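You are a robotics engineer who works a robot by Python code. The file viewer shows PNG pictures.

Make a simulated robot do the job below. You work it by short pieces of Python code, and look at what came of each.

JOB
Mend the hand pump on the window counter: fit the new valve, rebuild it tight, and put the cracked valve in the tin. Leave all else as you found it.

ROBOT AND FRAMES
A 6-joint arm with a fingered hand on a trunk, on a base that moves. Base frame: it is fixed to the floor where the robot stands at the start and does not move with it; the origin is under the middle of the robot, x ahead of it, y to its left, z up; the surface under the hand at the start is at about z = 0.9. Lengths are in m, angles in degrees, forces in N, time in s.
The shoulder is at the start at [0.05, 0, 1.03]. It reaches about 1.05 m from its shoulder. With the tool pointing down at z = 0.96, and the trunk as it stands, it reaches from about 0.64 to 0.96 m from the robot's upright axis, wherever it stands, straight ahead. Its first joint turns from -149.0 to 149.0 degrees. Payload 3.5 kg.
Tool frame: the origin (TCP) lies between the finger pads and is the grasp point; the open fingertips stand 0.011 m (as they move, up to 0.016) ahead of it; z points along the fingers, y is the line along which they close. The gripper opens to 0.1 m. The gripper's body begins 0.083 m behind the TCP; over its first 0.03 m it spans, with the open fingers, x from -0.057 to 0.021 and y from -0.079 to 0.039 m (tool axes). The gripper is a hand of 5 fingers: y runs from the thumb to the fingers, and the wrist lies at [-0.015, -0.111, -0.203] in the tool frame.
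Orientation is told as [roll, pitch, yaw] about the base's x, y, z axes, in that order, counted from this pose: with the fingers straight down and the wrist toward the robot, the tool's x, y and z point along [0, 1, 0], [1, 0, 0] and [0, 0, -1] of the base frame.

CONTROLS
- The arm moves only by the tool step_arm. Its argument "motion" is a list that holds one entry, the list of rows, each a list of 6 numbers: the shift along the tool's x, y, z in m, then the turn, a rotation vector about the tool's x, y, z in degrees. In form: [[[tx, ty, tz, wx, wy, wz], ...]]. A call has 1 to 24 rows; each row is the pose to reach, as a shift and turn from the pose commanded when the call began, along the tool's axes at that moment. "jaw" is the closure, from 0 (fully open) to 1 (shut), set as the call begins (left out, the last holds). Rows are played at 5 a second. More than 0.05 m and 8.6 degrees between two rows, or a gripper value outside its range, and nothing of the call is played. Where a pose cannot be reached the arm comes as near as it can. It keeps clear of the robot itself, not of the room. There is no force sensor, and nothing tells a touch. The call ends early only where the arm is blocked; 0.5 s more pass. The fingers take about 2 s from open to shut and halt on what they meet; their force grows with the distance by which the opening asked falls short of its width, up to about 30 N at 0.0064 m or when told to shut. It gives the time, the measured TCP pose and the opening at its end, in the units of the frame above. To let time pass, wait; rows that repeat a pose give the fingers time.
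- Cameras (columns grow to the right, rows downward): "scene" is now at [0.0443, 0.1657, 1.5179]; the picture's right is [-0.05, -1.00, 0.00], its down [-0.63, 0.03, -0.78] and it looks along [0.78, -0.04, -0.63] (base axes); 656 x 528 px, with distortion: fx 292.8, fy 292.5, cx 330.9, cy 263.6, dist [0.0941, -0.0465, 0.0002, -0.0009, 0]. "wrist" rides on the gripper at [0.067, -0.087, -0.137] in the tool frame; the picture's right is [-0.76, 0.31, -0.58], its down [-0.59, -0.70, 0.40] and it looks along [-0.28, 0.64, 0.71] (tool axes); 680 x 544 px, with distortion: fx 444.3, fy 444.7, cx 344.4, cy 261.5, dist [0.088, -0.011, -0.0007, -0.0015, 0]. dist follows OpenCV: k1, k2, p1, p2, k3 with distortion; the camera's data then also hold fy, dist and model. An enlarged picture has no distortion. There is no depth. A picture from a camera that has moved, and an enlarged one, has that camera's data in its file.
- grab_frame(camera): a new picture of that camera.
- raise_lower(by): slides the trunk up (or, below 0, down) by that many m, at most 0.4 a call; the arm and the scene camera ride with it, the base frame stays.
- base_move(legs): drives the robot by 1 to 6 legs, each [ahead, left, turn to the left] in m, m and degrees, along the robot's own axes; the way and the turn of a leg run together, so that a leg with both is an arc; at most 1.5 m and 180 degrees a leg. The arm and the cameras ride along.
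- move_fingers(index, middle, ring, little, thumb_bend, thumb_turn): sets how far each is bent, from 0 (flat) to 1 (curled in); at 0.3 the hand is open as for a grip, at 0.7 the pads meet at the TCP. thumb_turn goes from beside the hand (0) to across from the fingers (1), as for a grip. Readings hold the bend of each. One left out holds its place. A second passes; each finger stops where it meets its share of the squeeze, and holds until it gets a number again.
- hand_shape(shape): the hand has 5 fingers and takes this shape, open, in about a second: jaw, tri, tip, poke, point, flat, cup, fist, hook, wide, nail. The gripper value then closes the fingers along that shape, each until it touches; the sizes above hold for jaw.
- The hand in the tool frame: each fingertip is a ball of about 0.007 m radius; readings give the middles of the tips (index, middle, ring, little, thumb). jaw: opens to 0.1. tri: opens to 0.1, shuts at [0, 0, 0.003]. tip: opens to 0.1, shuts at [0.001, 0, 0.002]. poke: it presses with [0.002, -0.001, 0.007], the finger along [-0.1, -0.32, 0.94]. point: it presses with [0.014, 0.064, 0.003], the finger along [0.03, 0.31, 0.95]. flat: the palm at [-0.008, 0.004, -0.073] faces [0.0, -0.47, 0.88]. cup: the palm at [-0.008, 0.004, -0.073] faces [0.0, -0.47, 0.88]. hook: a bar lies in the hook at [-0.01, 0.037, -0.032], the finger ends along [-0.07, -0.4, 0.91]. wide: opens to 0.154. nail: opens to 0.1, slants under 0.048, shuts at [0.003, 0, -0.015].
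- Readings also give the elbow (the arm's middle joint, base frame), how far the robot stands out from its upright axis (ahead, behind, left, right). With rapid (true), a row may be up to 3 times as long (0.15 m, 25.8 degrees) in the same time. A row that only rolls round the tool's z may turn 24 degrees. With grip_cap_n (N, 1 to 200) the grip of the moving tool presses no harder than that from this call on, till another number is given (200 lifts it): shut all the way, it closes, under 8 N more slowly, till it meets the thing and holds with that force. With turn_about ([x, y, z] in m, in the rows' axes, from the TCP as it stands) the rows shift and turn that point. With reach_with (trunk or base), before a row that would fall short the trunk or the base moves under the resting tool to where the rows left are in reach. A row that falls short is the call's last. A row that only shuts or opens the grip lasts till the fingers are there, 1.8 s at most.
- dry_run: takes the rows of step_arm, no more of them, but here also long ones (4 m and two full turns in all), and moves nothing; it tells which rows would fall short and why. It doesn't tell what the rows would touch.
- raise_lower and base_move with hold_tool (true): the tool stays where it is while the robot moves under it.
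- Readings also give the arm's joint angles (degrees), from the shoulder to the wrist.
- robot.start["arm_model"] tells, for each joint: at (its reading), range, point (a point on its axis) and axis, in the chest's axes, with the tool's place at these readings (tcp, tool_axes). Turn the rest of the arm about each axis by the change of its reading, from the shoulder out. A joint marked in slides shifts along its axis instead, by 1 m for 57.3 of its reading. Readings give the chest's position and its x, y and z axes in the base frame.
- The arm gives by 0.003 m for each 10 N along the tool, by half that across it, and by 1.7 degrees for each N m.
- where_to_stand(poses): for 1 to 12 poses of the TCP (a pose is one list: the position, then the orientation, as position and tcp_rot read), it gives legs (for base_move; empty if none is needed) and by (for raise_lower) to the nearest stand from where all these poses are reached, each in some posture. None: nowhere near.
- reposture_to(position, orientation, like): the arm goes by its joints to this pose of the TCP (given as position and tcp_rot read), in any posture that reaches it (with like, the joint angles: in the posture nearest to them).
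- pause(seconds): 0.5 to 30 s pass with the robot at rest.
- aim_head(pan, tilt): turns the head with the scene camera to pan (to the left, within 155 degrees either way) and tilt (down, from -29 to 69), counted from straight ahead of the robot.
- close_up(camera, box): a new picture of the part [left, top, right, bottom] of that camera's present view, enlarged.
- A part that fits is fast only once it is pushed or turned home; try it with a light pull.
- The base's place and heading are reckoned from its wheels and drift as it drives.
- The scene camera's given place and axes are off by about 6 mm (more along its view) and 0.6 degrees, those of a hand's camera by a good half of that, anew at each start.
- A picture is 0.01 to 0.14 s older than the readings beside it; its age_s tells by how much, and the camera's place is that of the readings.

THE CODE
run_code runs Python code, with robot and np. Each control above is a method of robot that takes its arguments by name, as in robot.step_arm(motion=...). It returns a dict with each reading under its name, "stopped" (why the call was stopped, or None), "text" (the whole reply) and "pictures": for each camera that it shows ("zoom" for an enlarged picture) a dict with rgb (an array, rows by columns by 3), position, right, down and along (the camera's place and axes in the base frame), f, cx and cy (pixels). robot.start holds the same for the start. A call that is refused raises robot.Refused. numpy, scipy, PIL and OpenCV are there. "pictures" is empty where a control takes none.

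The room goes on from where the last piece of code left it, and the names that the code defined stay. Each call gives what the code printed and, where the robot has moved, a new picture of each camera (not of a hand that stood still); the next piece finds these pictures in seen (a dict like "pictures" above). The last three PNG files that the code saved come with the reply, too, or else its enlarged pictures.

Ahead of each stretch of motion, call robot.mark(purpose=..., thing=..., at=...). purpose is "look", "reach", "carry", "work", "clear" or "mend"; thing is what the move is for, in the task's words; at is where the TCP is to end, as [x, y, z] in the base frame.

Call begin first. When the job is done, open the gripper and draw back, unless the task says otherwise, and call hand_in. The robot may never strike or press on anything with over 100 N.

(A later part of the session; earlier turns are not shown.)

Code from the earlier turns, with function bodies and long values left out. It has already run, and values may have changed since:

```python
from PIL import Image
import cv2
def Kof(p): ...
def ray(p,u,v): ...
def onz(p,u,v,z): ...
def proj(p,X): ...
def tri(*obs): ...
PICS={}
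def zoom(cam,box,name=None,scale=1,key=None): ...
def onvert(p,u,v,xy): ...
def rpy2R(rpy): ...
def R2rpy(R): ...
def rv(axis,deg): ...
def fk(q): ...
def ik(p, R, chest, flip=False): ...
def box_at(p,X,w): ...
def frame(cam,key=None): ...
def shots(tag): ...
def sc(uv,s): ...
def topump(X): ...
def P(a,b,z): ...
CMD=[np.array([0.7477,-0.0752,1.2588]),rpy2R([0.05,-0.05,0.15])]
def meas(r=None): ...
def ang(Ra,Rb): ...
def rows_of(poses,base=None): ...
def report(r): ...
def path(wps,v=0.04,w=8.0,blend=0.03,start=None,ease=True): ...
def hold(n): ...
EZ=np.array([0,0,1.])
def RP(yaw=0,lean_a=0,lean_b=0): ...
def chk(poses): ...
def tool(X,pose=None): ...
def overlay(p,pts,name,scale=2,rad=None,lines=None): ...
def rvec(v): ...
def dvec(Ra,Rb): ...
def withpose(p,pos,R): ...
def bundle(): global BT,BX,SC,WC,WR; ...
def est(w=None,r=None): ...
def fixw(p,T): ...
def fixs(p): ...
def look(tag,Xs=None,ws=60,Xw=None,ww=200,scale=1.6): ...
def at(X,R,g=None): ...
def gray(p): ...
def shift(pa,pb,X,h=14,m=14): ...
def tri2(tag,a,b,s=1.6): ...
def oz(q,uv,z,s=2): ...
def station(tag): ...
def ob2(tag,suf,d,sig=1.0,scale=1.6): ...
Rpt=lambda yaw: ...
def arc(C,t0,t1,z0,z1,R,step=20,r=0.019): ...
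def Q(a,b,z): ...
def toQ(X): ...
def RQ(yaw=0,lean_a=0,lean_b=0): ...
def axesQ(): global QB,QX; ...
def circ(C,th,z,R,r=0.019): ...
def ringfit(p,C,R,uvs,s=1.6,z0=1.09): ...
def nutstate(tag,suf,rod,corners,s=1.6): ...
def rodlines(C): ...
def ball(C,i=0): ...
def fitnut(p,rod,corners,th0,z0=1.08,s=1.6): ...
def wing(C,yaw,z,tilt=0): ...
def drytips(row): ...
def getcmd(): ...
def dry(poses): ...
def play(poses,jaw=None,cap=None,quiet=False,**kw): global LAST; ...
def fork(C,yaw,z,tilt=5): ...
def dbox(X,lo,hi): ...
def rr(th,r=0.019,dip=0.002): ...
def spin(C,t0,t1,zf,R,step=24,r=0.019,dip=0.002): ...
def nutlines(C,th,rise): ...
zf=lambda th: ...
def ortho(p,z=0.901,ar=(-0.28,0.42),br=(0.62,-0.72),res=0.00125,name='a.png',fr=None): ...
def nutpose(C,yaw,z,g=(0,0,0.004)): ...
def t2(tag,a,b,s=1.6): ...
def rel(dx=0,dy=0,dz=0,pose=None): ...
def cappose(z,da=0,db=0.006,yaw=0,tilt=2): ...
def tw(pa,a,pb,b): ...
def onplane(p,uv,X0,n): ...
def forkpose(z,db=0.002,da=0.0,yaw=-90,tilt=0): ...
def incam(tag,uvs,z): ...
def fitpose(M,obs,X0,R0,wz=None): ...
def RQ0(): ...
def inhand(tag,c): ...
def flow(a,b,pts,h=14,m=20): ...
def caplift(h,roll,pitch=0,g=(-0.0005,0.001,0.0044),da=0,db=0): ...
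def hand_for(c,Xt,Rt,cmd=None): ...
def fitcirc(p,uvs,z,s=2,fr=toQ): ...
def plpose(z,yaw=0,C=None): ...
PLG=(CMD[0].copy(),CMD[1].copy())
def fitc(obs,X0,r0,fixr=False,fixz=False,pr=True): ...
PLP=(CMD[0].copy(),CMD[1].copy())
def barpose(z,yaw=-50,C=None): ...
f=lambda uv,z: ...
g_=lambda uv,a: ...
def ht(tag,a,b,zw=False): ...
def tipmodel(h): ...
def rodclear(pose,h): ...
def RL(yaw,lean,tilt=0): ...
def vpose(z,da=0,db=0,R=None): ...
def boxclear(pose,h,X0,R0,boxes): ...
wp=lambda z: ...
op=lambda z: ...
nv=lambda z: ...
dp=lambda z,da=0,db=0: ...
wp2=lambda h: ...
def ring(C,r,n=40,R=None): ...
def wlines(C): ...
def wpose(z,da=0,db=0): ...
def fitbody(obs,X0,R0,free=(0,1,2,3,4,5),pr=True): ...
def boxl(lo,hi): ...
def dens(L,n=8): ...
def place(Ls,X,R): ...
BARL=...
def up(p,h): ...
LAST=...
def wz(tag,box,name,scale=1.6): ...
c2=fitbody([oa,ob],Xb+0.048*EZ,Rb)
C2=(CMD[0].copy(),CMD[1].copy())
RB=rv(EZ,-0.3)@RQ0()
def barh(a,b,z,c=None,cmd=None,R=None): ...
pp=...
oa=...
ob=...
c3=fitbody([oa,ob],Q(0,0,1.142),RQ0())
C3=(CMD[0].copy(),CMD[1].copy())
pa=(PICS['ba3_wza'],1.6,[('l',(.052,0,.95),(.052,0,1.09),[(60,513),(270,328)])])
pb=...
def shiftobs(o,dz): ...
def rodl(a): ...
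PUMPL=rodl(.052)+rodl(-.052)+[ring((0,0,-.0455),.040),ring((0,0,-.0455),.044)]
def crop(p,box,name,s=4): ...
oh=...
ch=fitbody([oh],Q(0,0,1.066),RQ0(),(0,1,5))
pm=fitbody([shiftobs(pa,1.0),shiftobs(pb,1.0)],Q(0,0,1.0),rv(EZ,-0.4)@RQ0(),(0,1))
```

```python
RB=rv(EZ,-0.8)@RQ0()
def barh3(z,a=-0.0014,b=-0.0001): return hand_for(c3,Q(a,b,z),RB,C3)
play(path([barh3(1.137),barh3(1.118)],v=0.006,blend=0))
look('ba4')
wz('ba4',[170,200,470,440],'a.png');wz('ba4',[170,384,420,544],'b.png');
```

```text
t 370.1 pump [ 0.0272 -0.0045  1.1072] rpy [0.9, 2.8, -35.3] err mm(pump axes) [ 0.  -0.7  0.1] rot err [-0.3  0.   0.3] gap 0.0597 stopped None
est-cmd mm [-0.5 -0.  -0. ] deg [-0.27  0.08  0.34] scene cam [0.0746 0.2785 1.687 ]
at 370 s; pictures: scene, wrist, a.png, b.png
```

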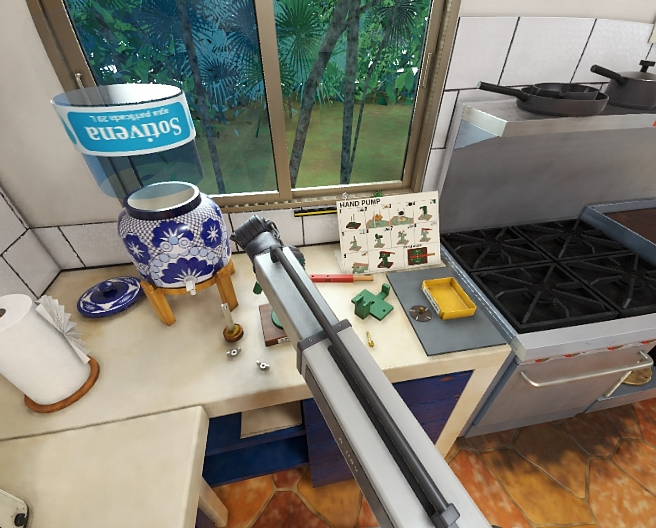

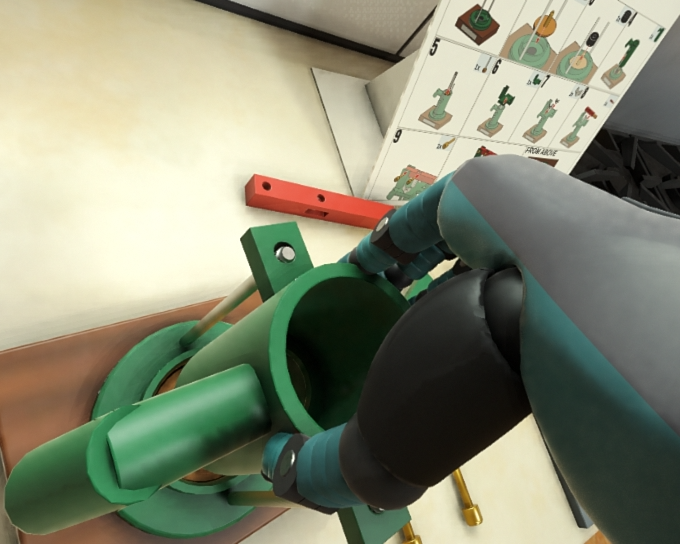

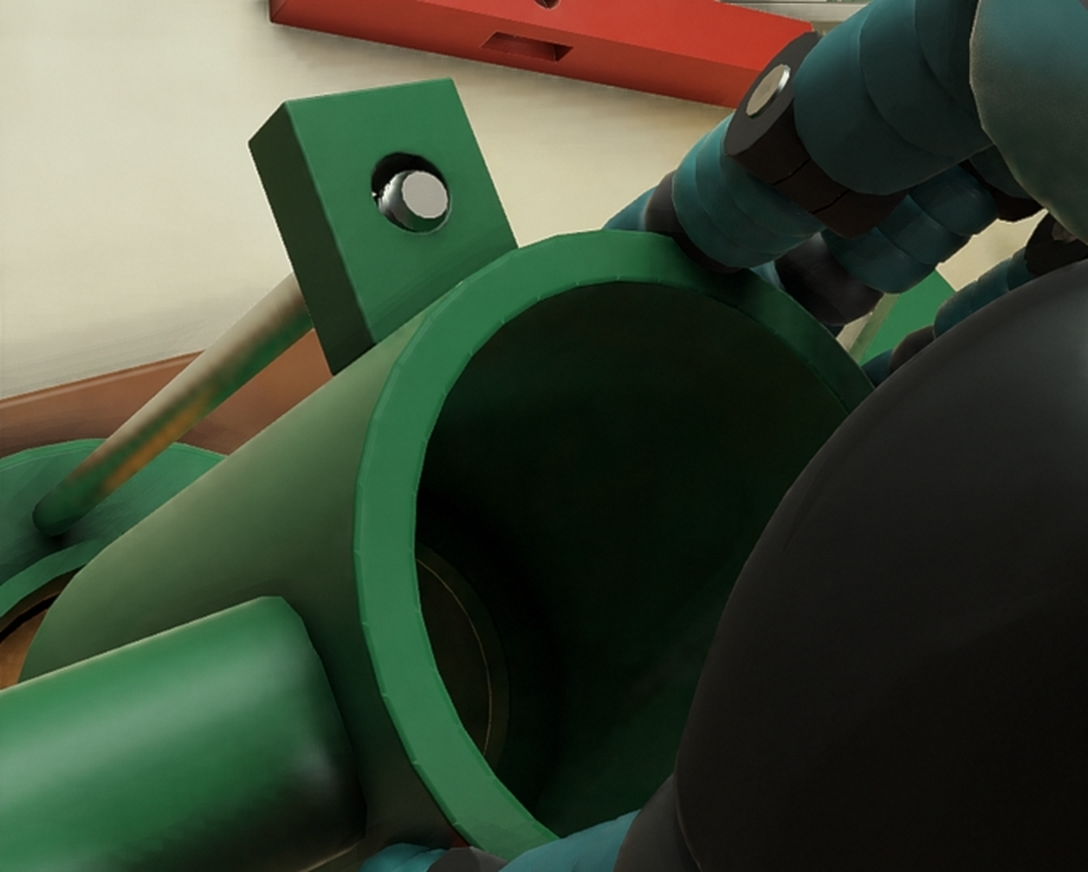

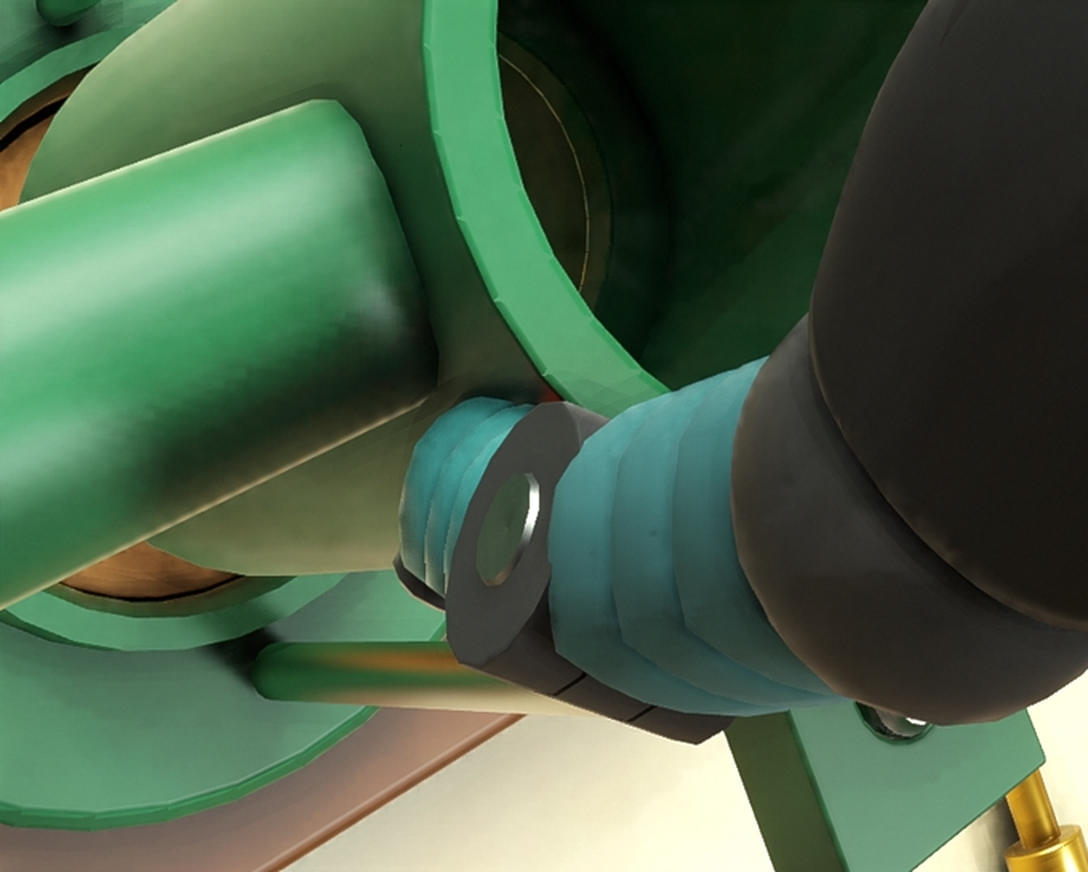

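```python
play(path([barh3(1.095,-0.0021),barh3(1.080,-0.0021)],v=0.013,blend=0,ease=False)+path([barh3(1.0645,-0.0021)],v=0.005,start=barh3(1.080,-0.0021)))
look('ba5')
overlay(PICS['ba5_w'],[],'a.png',1.6,lines=place(BARL,Q(-0.0012,0,1.066),RB)+place(PUMPL,Q(-0.0012,0,1.0),RB))
wz('ba5',[130,304,430,544],'b.png');
```

```text
t 372.0 pump [ 0.0258 -0.0034  1.0553] rpy [0.9, 2.9, -35.4] err mm(pump axes) [-0.7  0.5  1.7] rot err [-0.2  0.1  0.2] gap 0.0597 stopped None
est-cmd mm [-0.7  0.1  1.6] deg [-0.2   0.12  0.26] scene cam [0.0744 0.2784 1.6871]
at 372 s; pictures: scene, wrist, a.png, b.png
```

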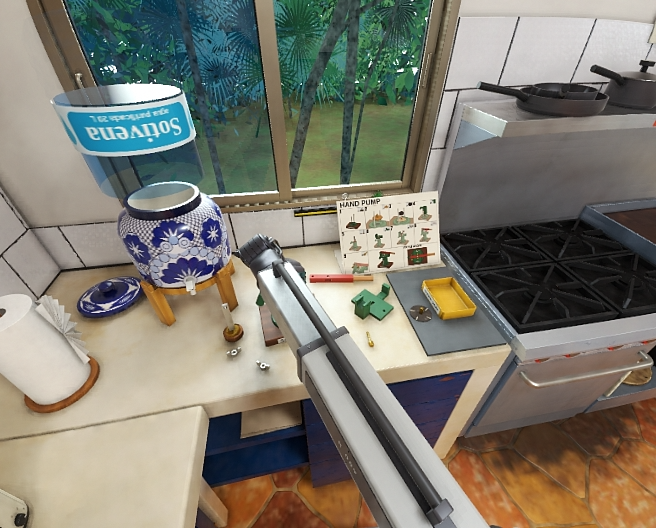

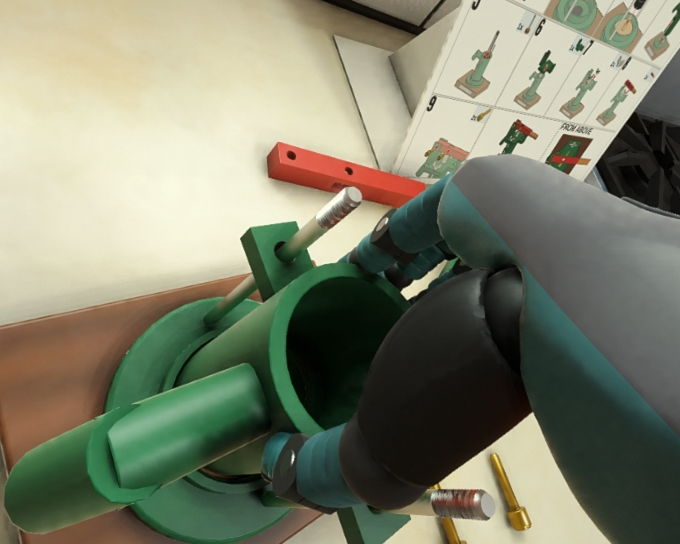

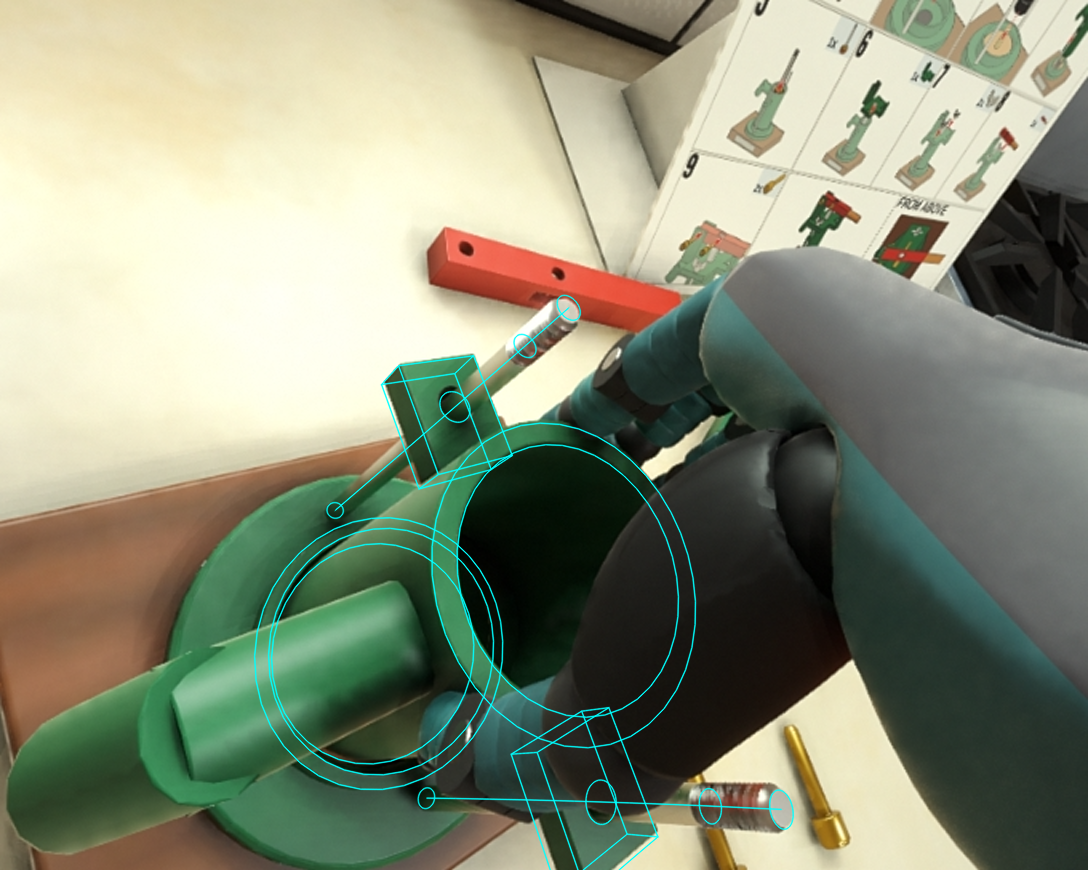

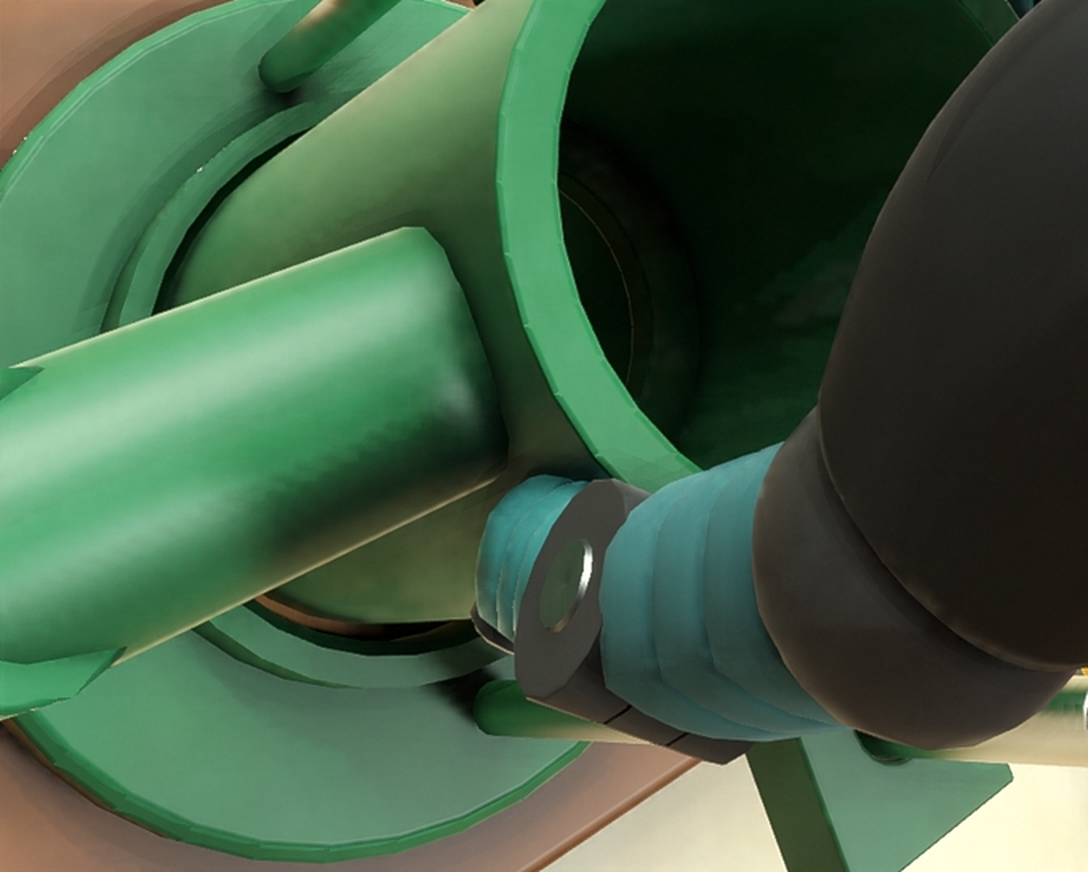

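```python
p=PICS['ba5_wzb']
X1,_=fitc([(p,1.6,[(265,597),(320,617),(380,624),(172,300),(190,252)])],Q(0,0,0.9468),0.0367,True,True)
X2,_=fitc([(p,1.6,[(250,610),(320,645),(400,655),(153,310),(180,240),(240,165),(290,137)])],Q(0,0,0.9545),0.040,True,True)
crop(PICS['ba5_w'],[140,330,300,510],'a.png',5);crop(PICS['b2_w'],[140,330,300,510],'b.png',5)
```

```text
Q [-0.0011 -0.0013  0.9468] P [ 0.0213 -0.0093  0.9468] r 0.0367 res 0.4
Q [-0.0017 -0.0007  0.9545] P [ 0.0206 -0.0087  0.9545] r 0.0400 res 0.46
at 372 s; pictures: a.png, b.png
```

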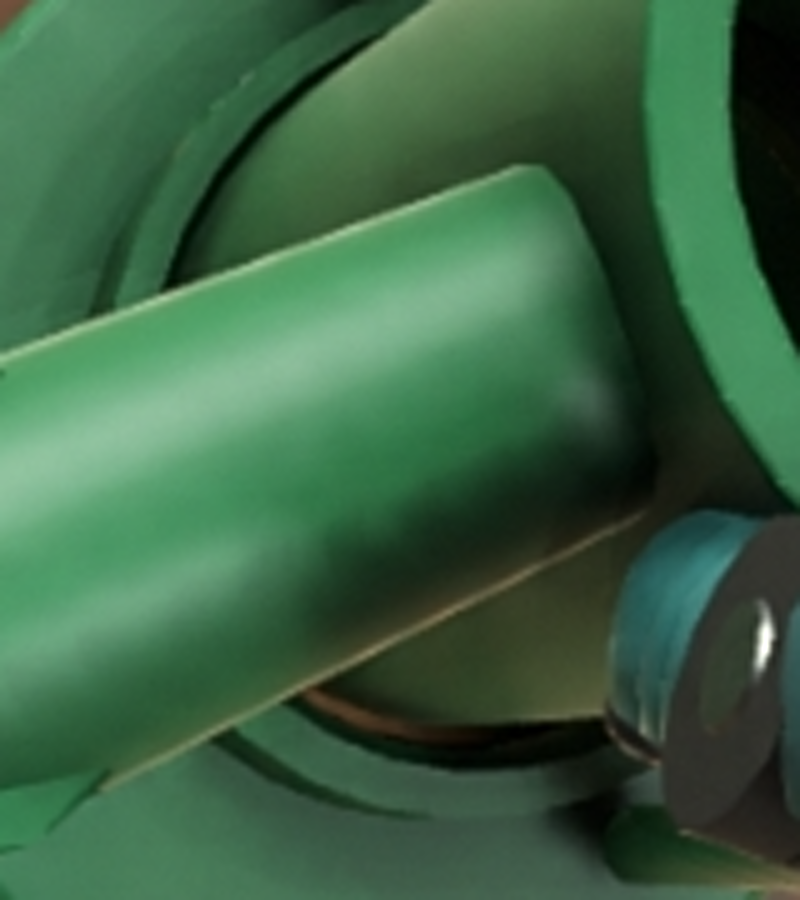

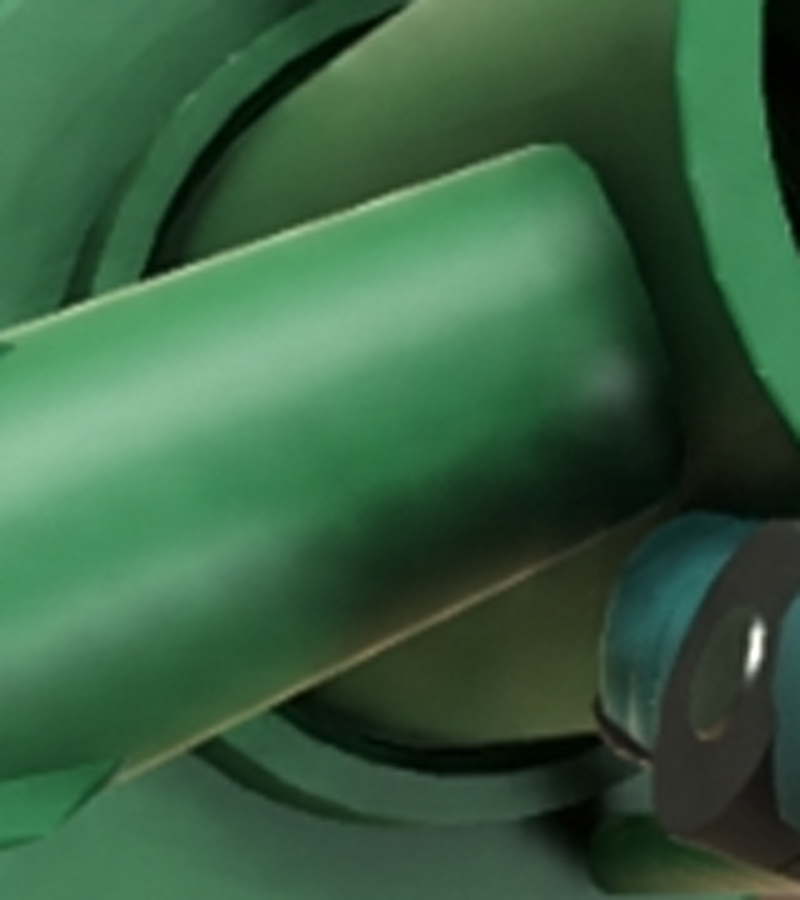

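```python
RB2=rv(QB,0.9)@RB
def barh4(z,a=-0.0021,b=-0.0001,R=RB2): return hand_for(c3,Q(a,b,z+0)+ (R-RB)@np.array([0,0,0.030]),R,C3)
print(toQ(barh4(1.066)[0]),toQ(barh3(1.066,-0.0021)[0]))
robot.mark(purpose='work',thing='barrel',at=[float(x) for x in barh4(1.0635)[0]])
play([barh3(1.0675,-0.0021),barh4(1.068,-0.0024),barh4(1.067,-0.0024),barh4(1.065,-0.0024),barh4(1.0632,-0.0024)])
look('ba6')
crop(PICS['ba6_w'],[140,330,300,510],'a.png',5)
overlay(PICS['ba6_w'],[],'b.png',1.6,lines=place(BARL,Q(-0.0012,0,1.066),RB)+place(PUMPL,Q(-0.0012,0,1.0),RB))
```

```text
[0.0051 0.0032 1.055 ] [0.0048 0.0032 1.0551]
t 373.3 pump [ 0.0256 -0.0035  1.0554] rpy [0.4, 3.4, -35.4] err mm(pump axes) [-0.9  0.4  3.2] rot err [-0.1 -0.1  0.2] gap 0.0597 stopped None
est-cmd mm [-1.1 -0.4  3.6] deg [-0.14 -0.1   0.31] scene cam [0.0739 0.2782 1.6872]
at 373 s; pictures: scene, wrist, a.png, b.png
```

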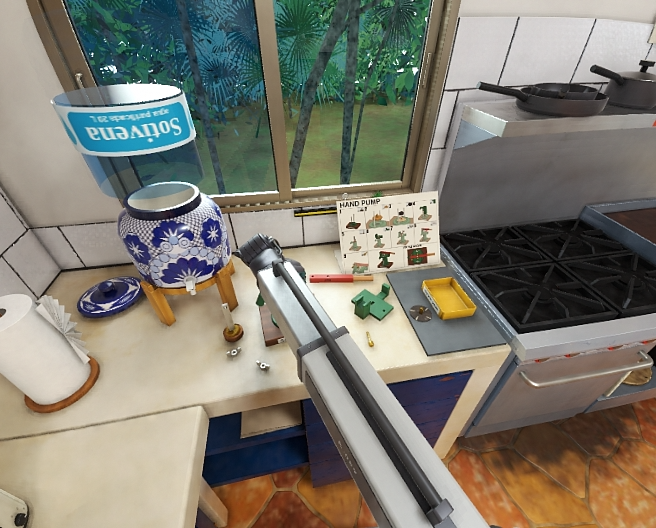

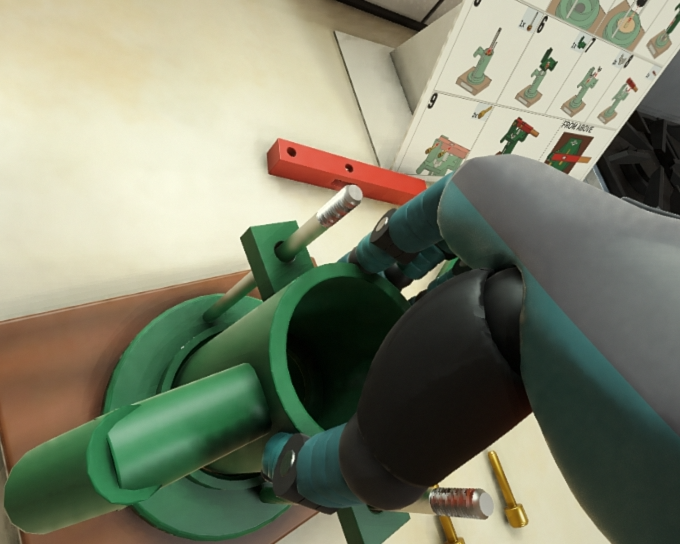

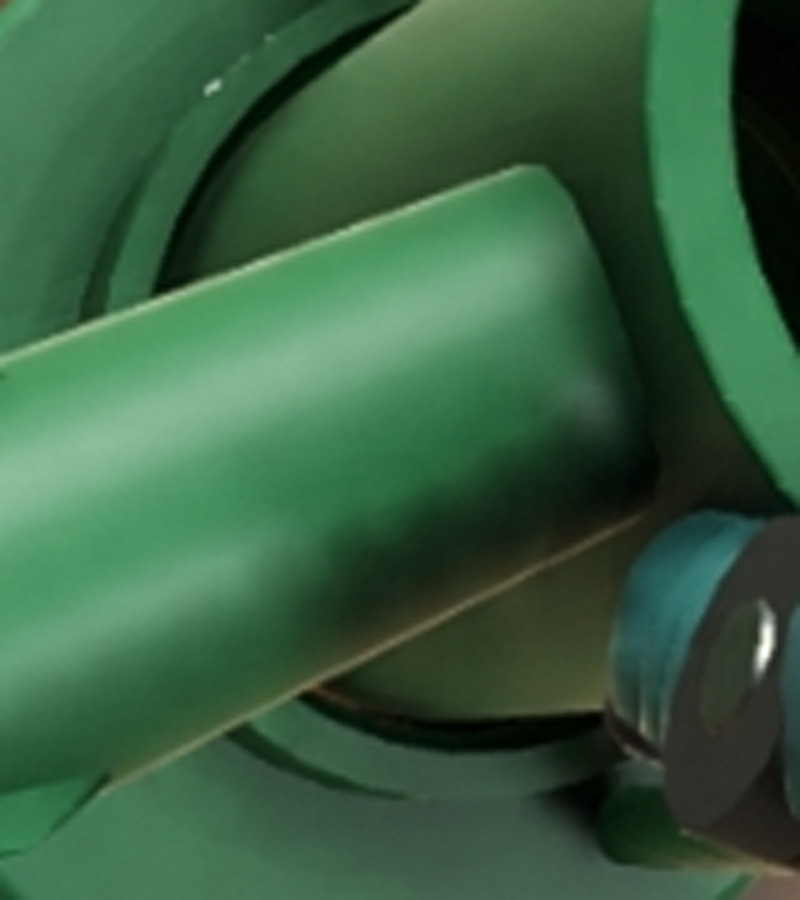

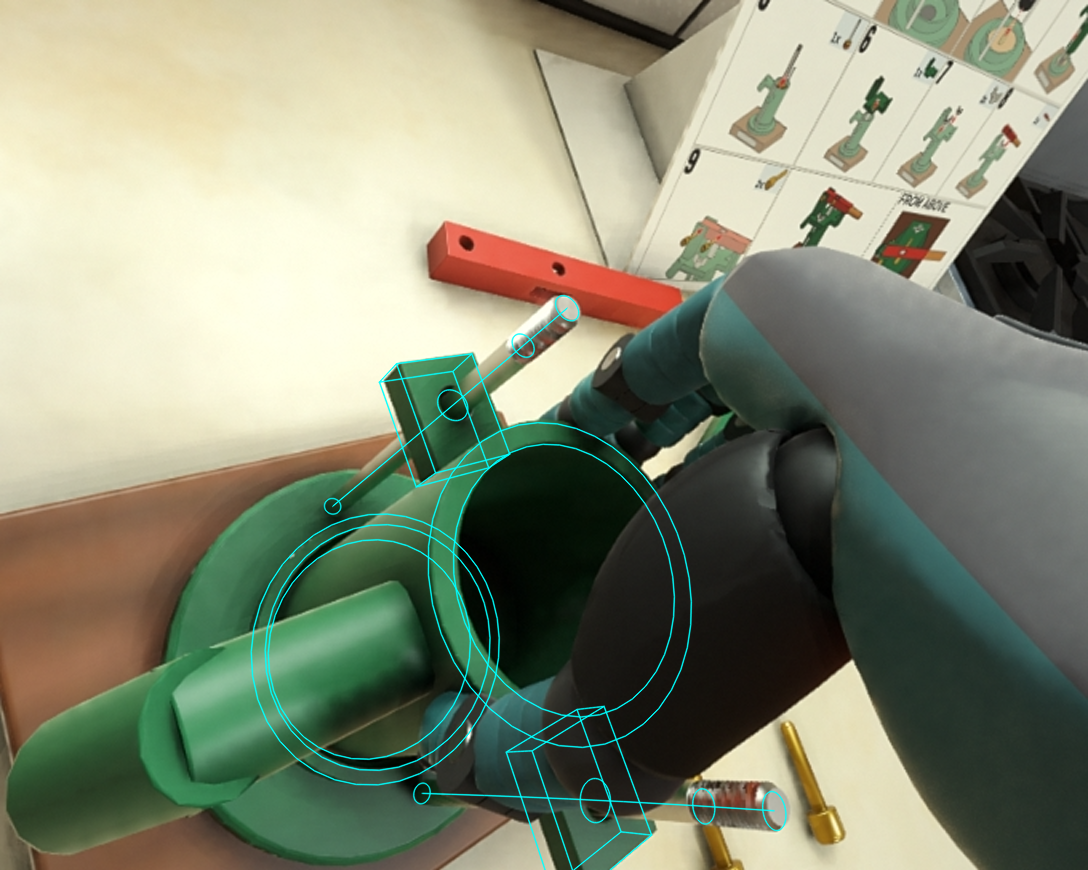

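```python
print('PLP',toQ(PLP[0]),PLP[1]); print('PLG',toQ(PLG[0]),PLG[1])
for k in ['pl1_w','pl2_w','pl3_w','pl4_w','pl5_w','pl6_w','pl7_w','b0_w']:
    print(k,'Q',toQ(PICS[k]['cmd'][0]),'est',toQ(PICS[k]['T'][0]),np.array(PICS[k]['tips'])[[0,4]].round(4).tolist())
def show(k,n,s=1.6): Image.fromarray(cv2.resize(np.ascontiguousarray(PICS[k]['rgb']).astype(np.uint8),None,fx=s,fy=s,interpolation=cv2.INTER_CUBIC)).save(n)
q=zoom('scene',box_at(PICS['ba6_s'],P(-0.005,0.18,1.03),20),'a.png',1.6);PICS['pltop_sz']=dict(fixs(q),raw=q)
show('plunger_sz','b.png');show('ba1_w','c.png')
```

```text
PLP [-0.0031  0.1864  1.0354] [[-0.2563  0.9653 -0.0506]
 [ 0.9666  0.2559 -0.0134]
 [-0.     -0.0523 -0.9986]]
PLG [-0.0007  0.0007  1.1286] [[-0.2563  0.9666  0.    ]
 [ 0.9666  0.2563  0.    ]
 [ 0.      0.     -1.    ]]
pl1_w Q [-0.0007  0.0007  1.1286] est [-0.0008  0.0005  1.1271] [[0.0023, 0.0061, 0.0023], [0.0001, -0.0093, 0.0019]]
pl2_w Q [-0.0007  0.0007  1.1626] est [-0.0005  0.      1.1622] [[0.0037, 0.0038, 0.0004], [-0.0029, -0.008, 0.0019]]
pl3_w Q [-0.0007  0.0007  1.1746] est [-0.0006  0.0008  1.1749] [[0.0018, 0.0056, 0.0009], [0.0001, -0.009, 0.0029]]
pl4_w Q [-0.0007  0.0007  1.2246] est [0.0006 0.0008 1.2251] [[0.0018, 0.0049, 0.0009], [0.0001, -0.009, 0.0029]]
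pl5_w Q [-0.0031  0.1864  1.0444] est [-0.0045  0.1861  1.0447] [[0.0018, 0.0049, 0.0009], [0.0003, -0.0084, 0.0024]]
pl6_w Q [-0.0031  0.1864  1.0354] est [-0.0041  0.1865  1.0382] [[0.0018, 0.0049, 0.0009], [0.0, -0.0086, 0.0018]]
pl7_w Q [-0.0031  0.1864  1.0384] est [-0.0034  0.1862  1.0384] [[0.0024, 0.0081, 0.0024], [0.0009, -0.0118, 0.0037]]
b0_w Q [0.0033 0.0032 1.128 ] est [0.0035 0.0036 1.1268] [[0.0062, 0.0549, 0.0001], [-0.0003, -0.0583, 0.0032]]
at 373 s; pictures: a.png, b.png, c.png
```

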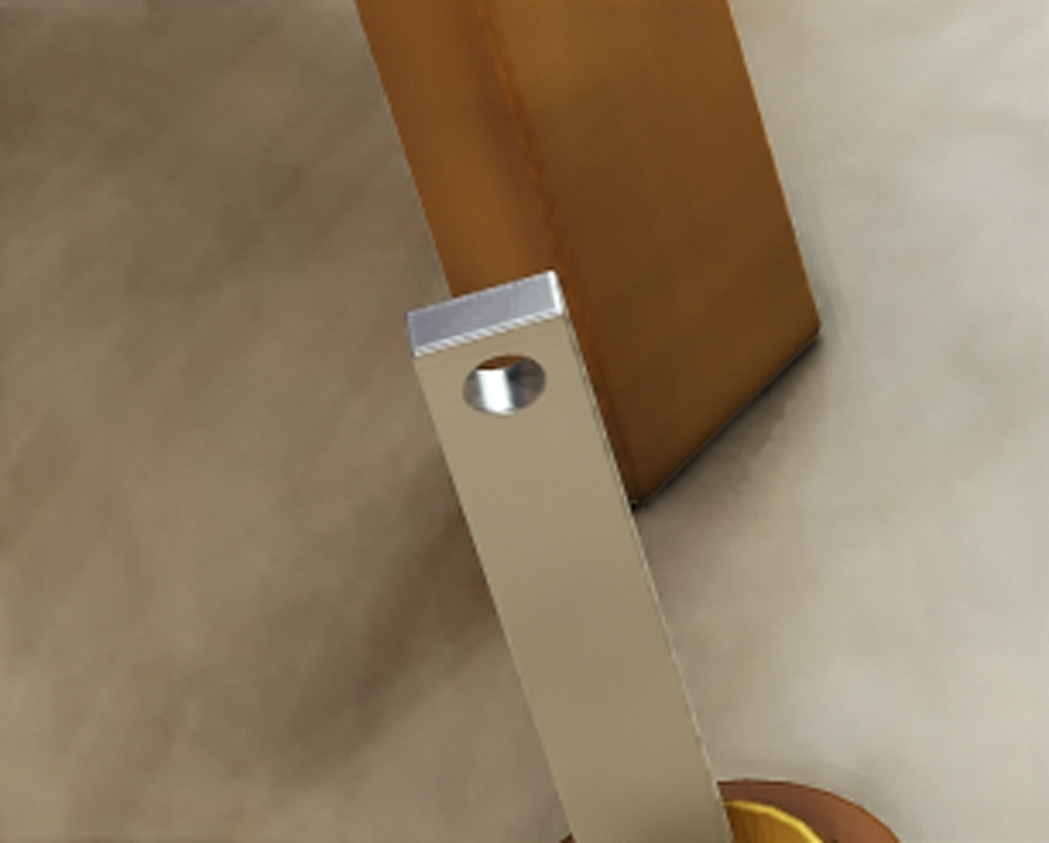

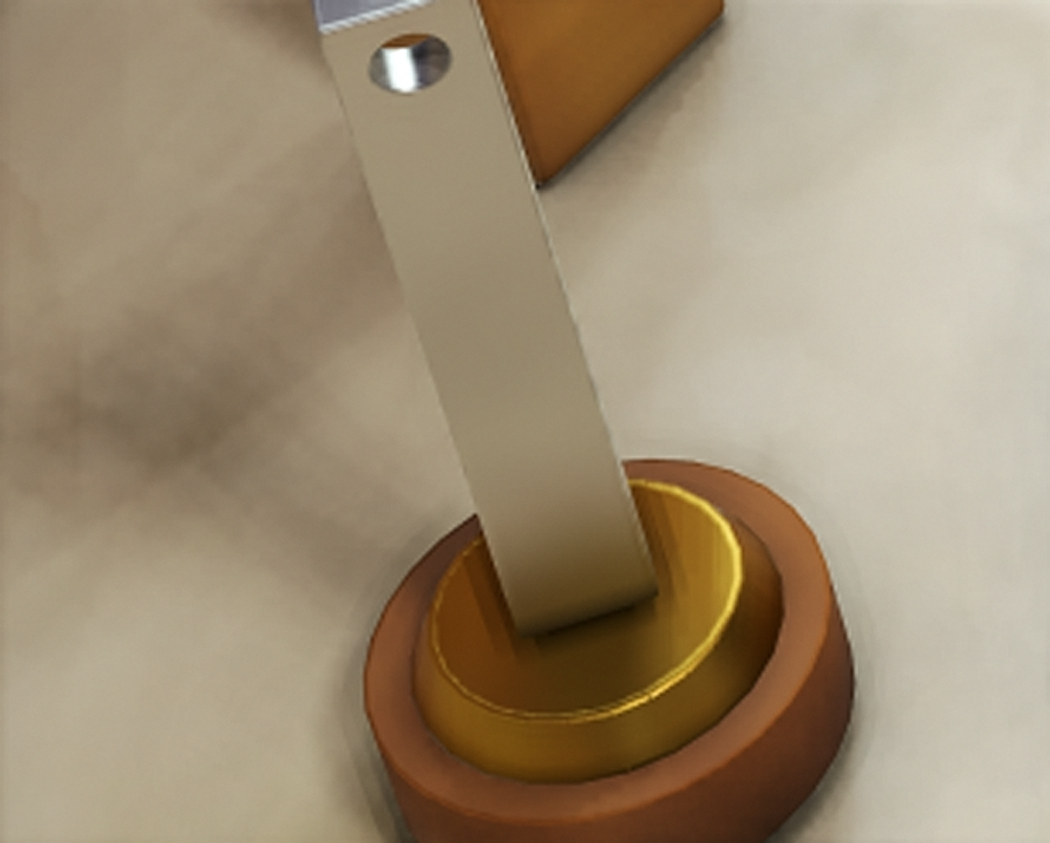

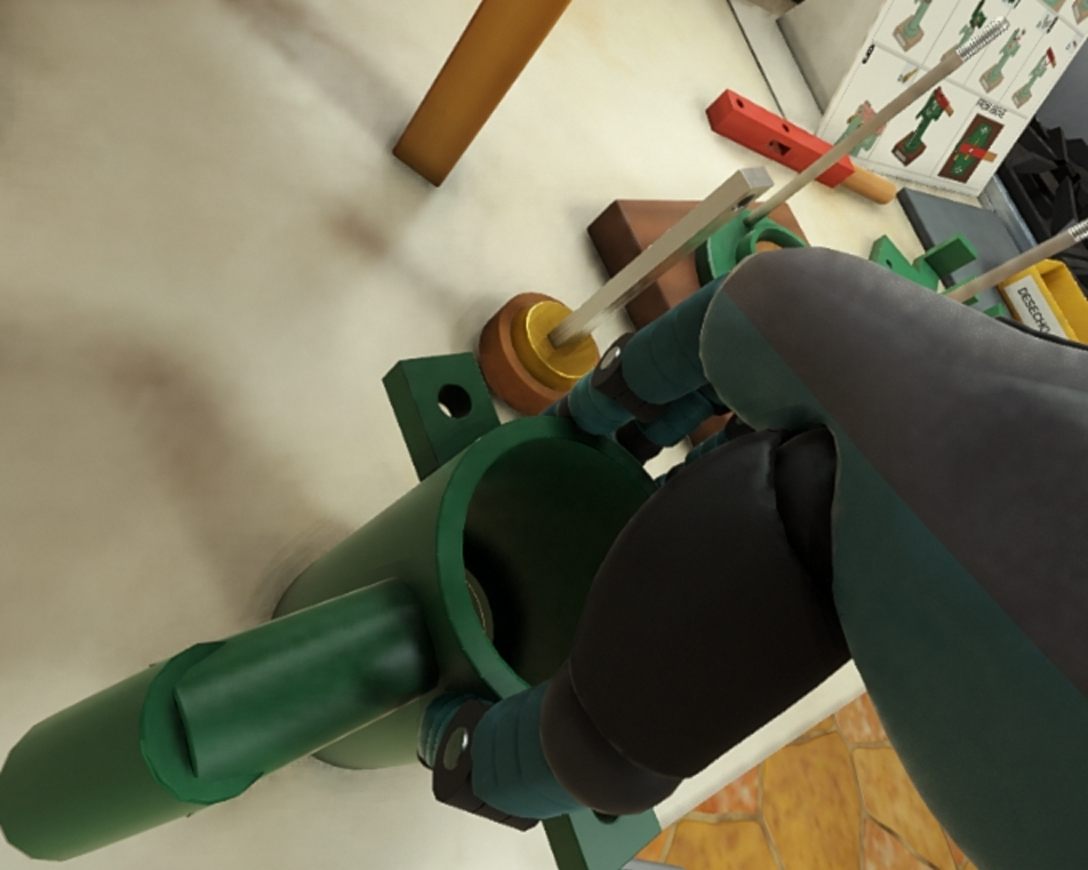

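```python
PLL=boxl((-.004,-.009,-.115),(.004,.009,0))+[ring((0,0,-.126),.030),ring((0,0,-.145),.028)]+[ring((a,0,-.0095),.005,40,rv([0,1,0],90)) for a in(-.004,.004)]
o1=(PICS['pltop_sz'],1.6,[('p',(.004,.009,0),(406,316)),('p',(.004,-.009,0),(554,270)),('p',(-.004,-.009,0),(566,317)),('p',(-.004,.009,0),(415,358)),('p',(-.004,0,-.0095),(504,384))])
o2=(PICS['ba1_w'],1.6,[('p',(0,0,0),(758,179))])
o3=(PICS['plunger_sz'],1.6,[('c',(0,0,-.126),.030,[(364,690),(400,590),(660,459),(833,600),(540,812),(700,778)])])
cp=fitbody([o1,o2,o3],Q(-0.003,0.186,1.046),RQ0(),(0,1,2,5))
cp1=fitbody([o1,o3],Q(-0.003,0.186,1.046),RQ0(),(0,1,2,5))
overlay(PICS['pltop_sz'],[],'a.png',1.6,lines=place(PLL,*cp));overlay(PICS['plunger_sz'],[],'b.png',1.6,lines=place(PLL,*cp));show('pl4_wz','c.png')
```

```text
Q [0.0009 0.1895 1.0463] P [-0.0031  0.1801  1.0463] rot about a,b,z (Q) [0.   0.   5.19] res mm max/rms 3.65 1.31
Q [0.0228 0.1929 1.0246] P [0.0181 0.1864 1.0246] rot about a,b,z (Q) [0.   0.   5.38] res mm max/rms 1.35 0.48
at 373 s; pictures: a.png, b.png, c.png
```

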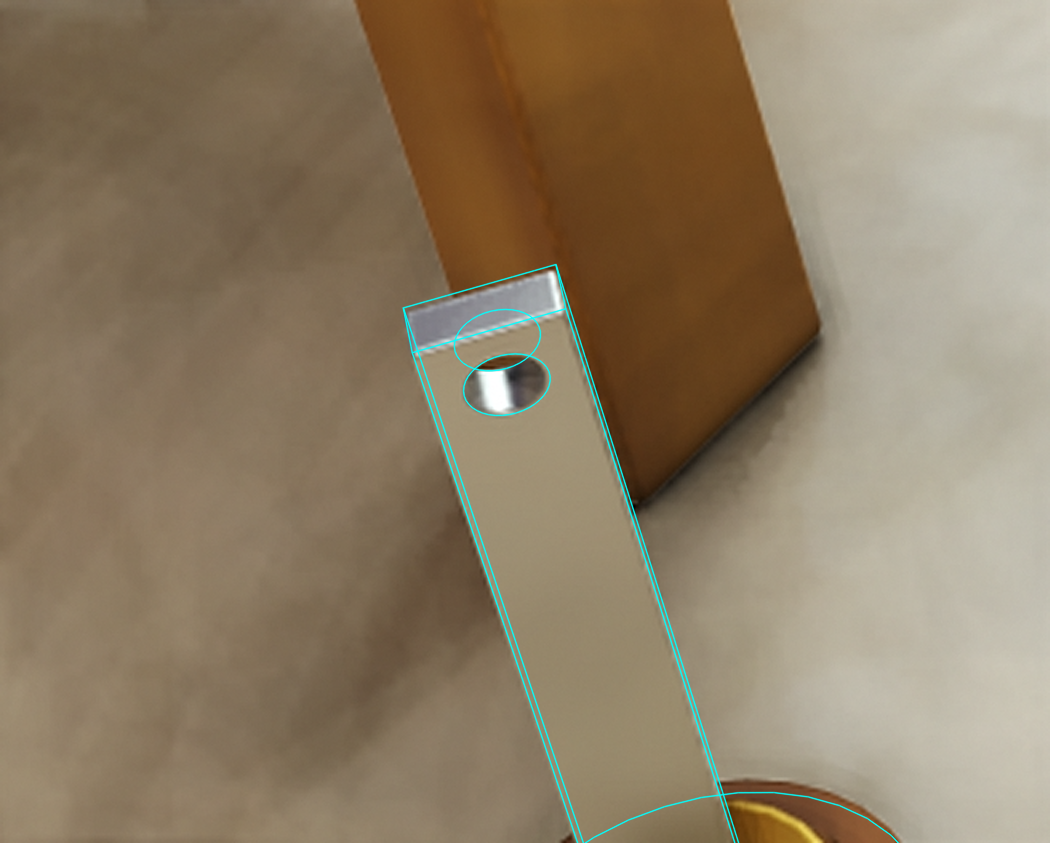

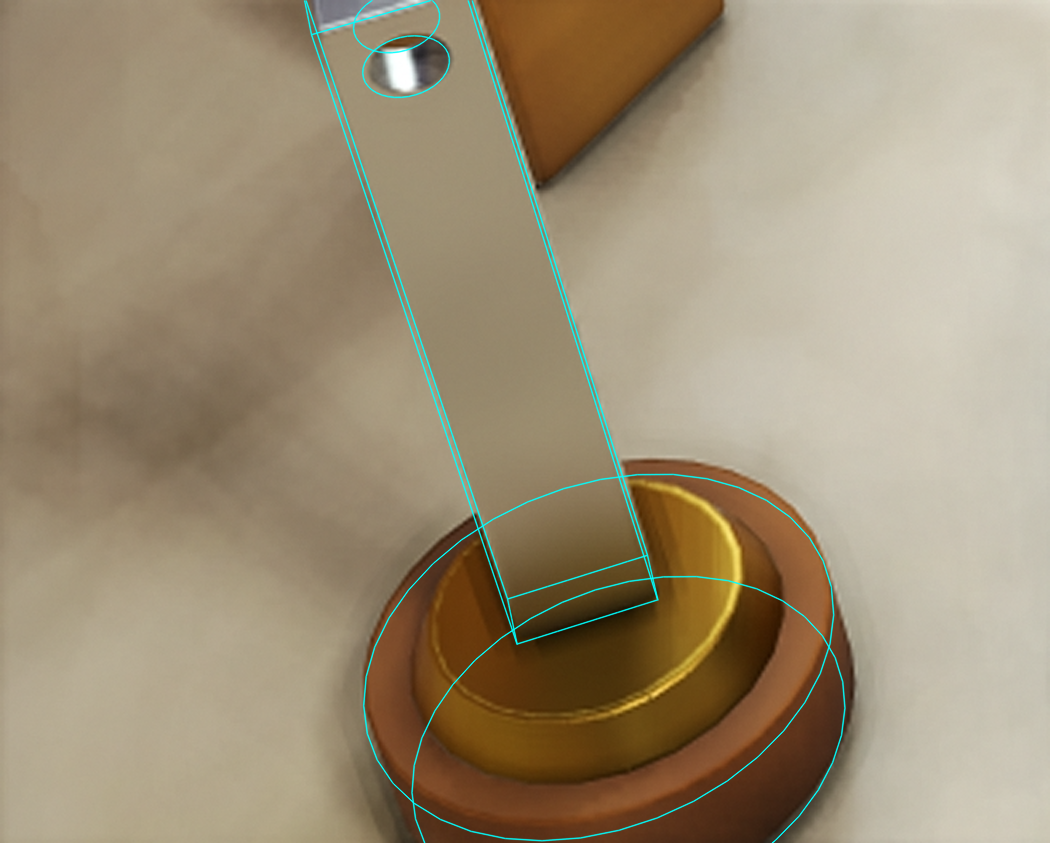

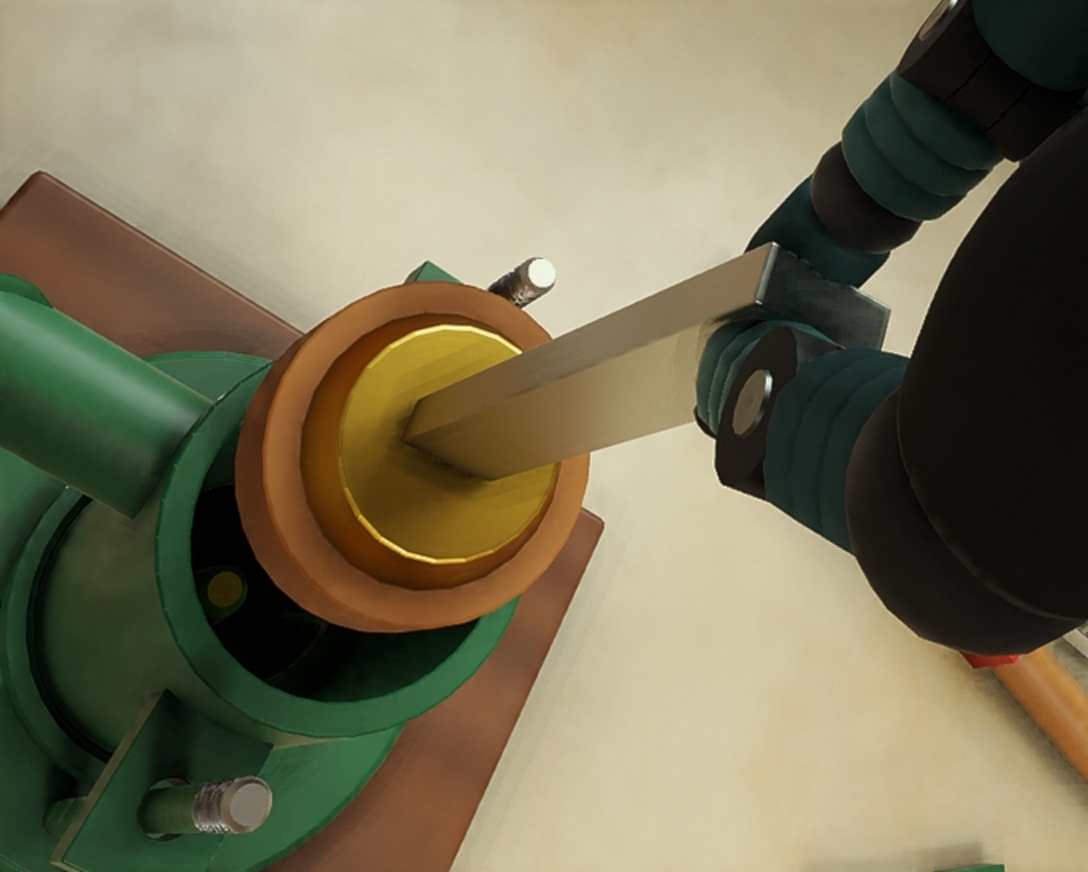

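```python
Xp=Q(0.0005,0.1893,1.046)
def plp(z,yaw=4,C=None): return plpose(z,yaw,Xp if C is None else C)
PG2=plp(1.0365);print(toQ(PG2[0]))
robot.mark(purpose='clear',thing='barrel',at=[float(x) for x in up(CMD,0.08)[0]])
p0=up(CMD,0.003)
play([p0]*6,jaw=0.12)
print(LAST['finger_gap'],np.array(LAST['fingertips']))
if LAST['finger_gap']>0.08:
    robot.mark(purpose='reach',thing='plunger',at=[float(x) for x in PG2[0]])
    pp=path([up(p0,0.078),(Q(0,0.10,1.135),RQ(-20)),up(PG2,0.04)],v=0.032,w=7.5,blend=[0.02,0.05])
    play(pp)
    LAST=robot.hand_shape(shape='tip')
    look('pp0',Q(0,0,1.03),45,Xp,200)
```

```text
[0.0005 0.1893 1.0395]
t 375.5 pump [ 0.0246 -0.0043  1.0545] rpy [0.7, 3.6, -35.3] err mm(pump axes) [-1.9 -0.3 -0.7] rot err [ 0.2 -0.1  0.3] gap 0.0903 stopped None
0.0903 [[ 0.0065  0.0504  0.002 ]
 [-0.0112  0.0506  0.004 ]
 [-0.0268  0.0507 -0.0005]
 [-0.0424  0.0495 -0.0195]
 [ 0.     -0.0517  0.0033]]
t 378.2 pump [-0.0034  0.1804  1.0774] rpy [-0.3, -0.1, 18.9] err mm(pump axes) [ 0.1  0.6 -2.1] rot err [-0.3 -0.2  0. ] gap 0.0903 stopped None
est-cmd mm [-0.1 -1.1 -2. ] deg [-0.15 -0.13 -0.02] scene cam [0.073  0.2784 1.6871]
at 379 s; pictures: scene, wrist, a.png, b.png
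```

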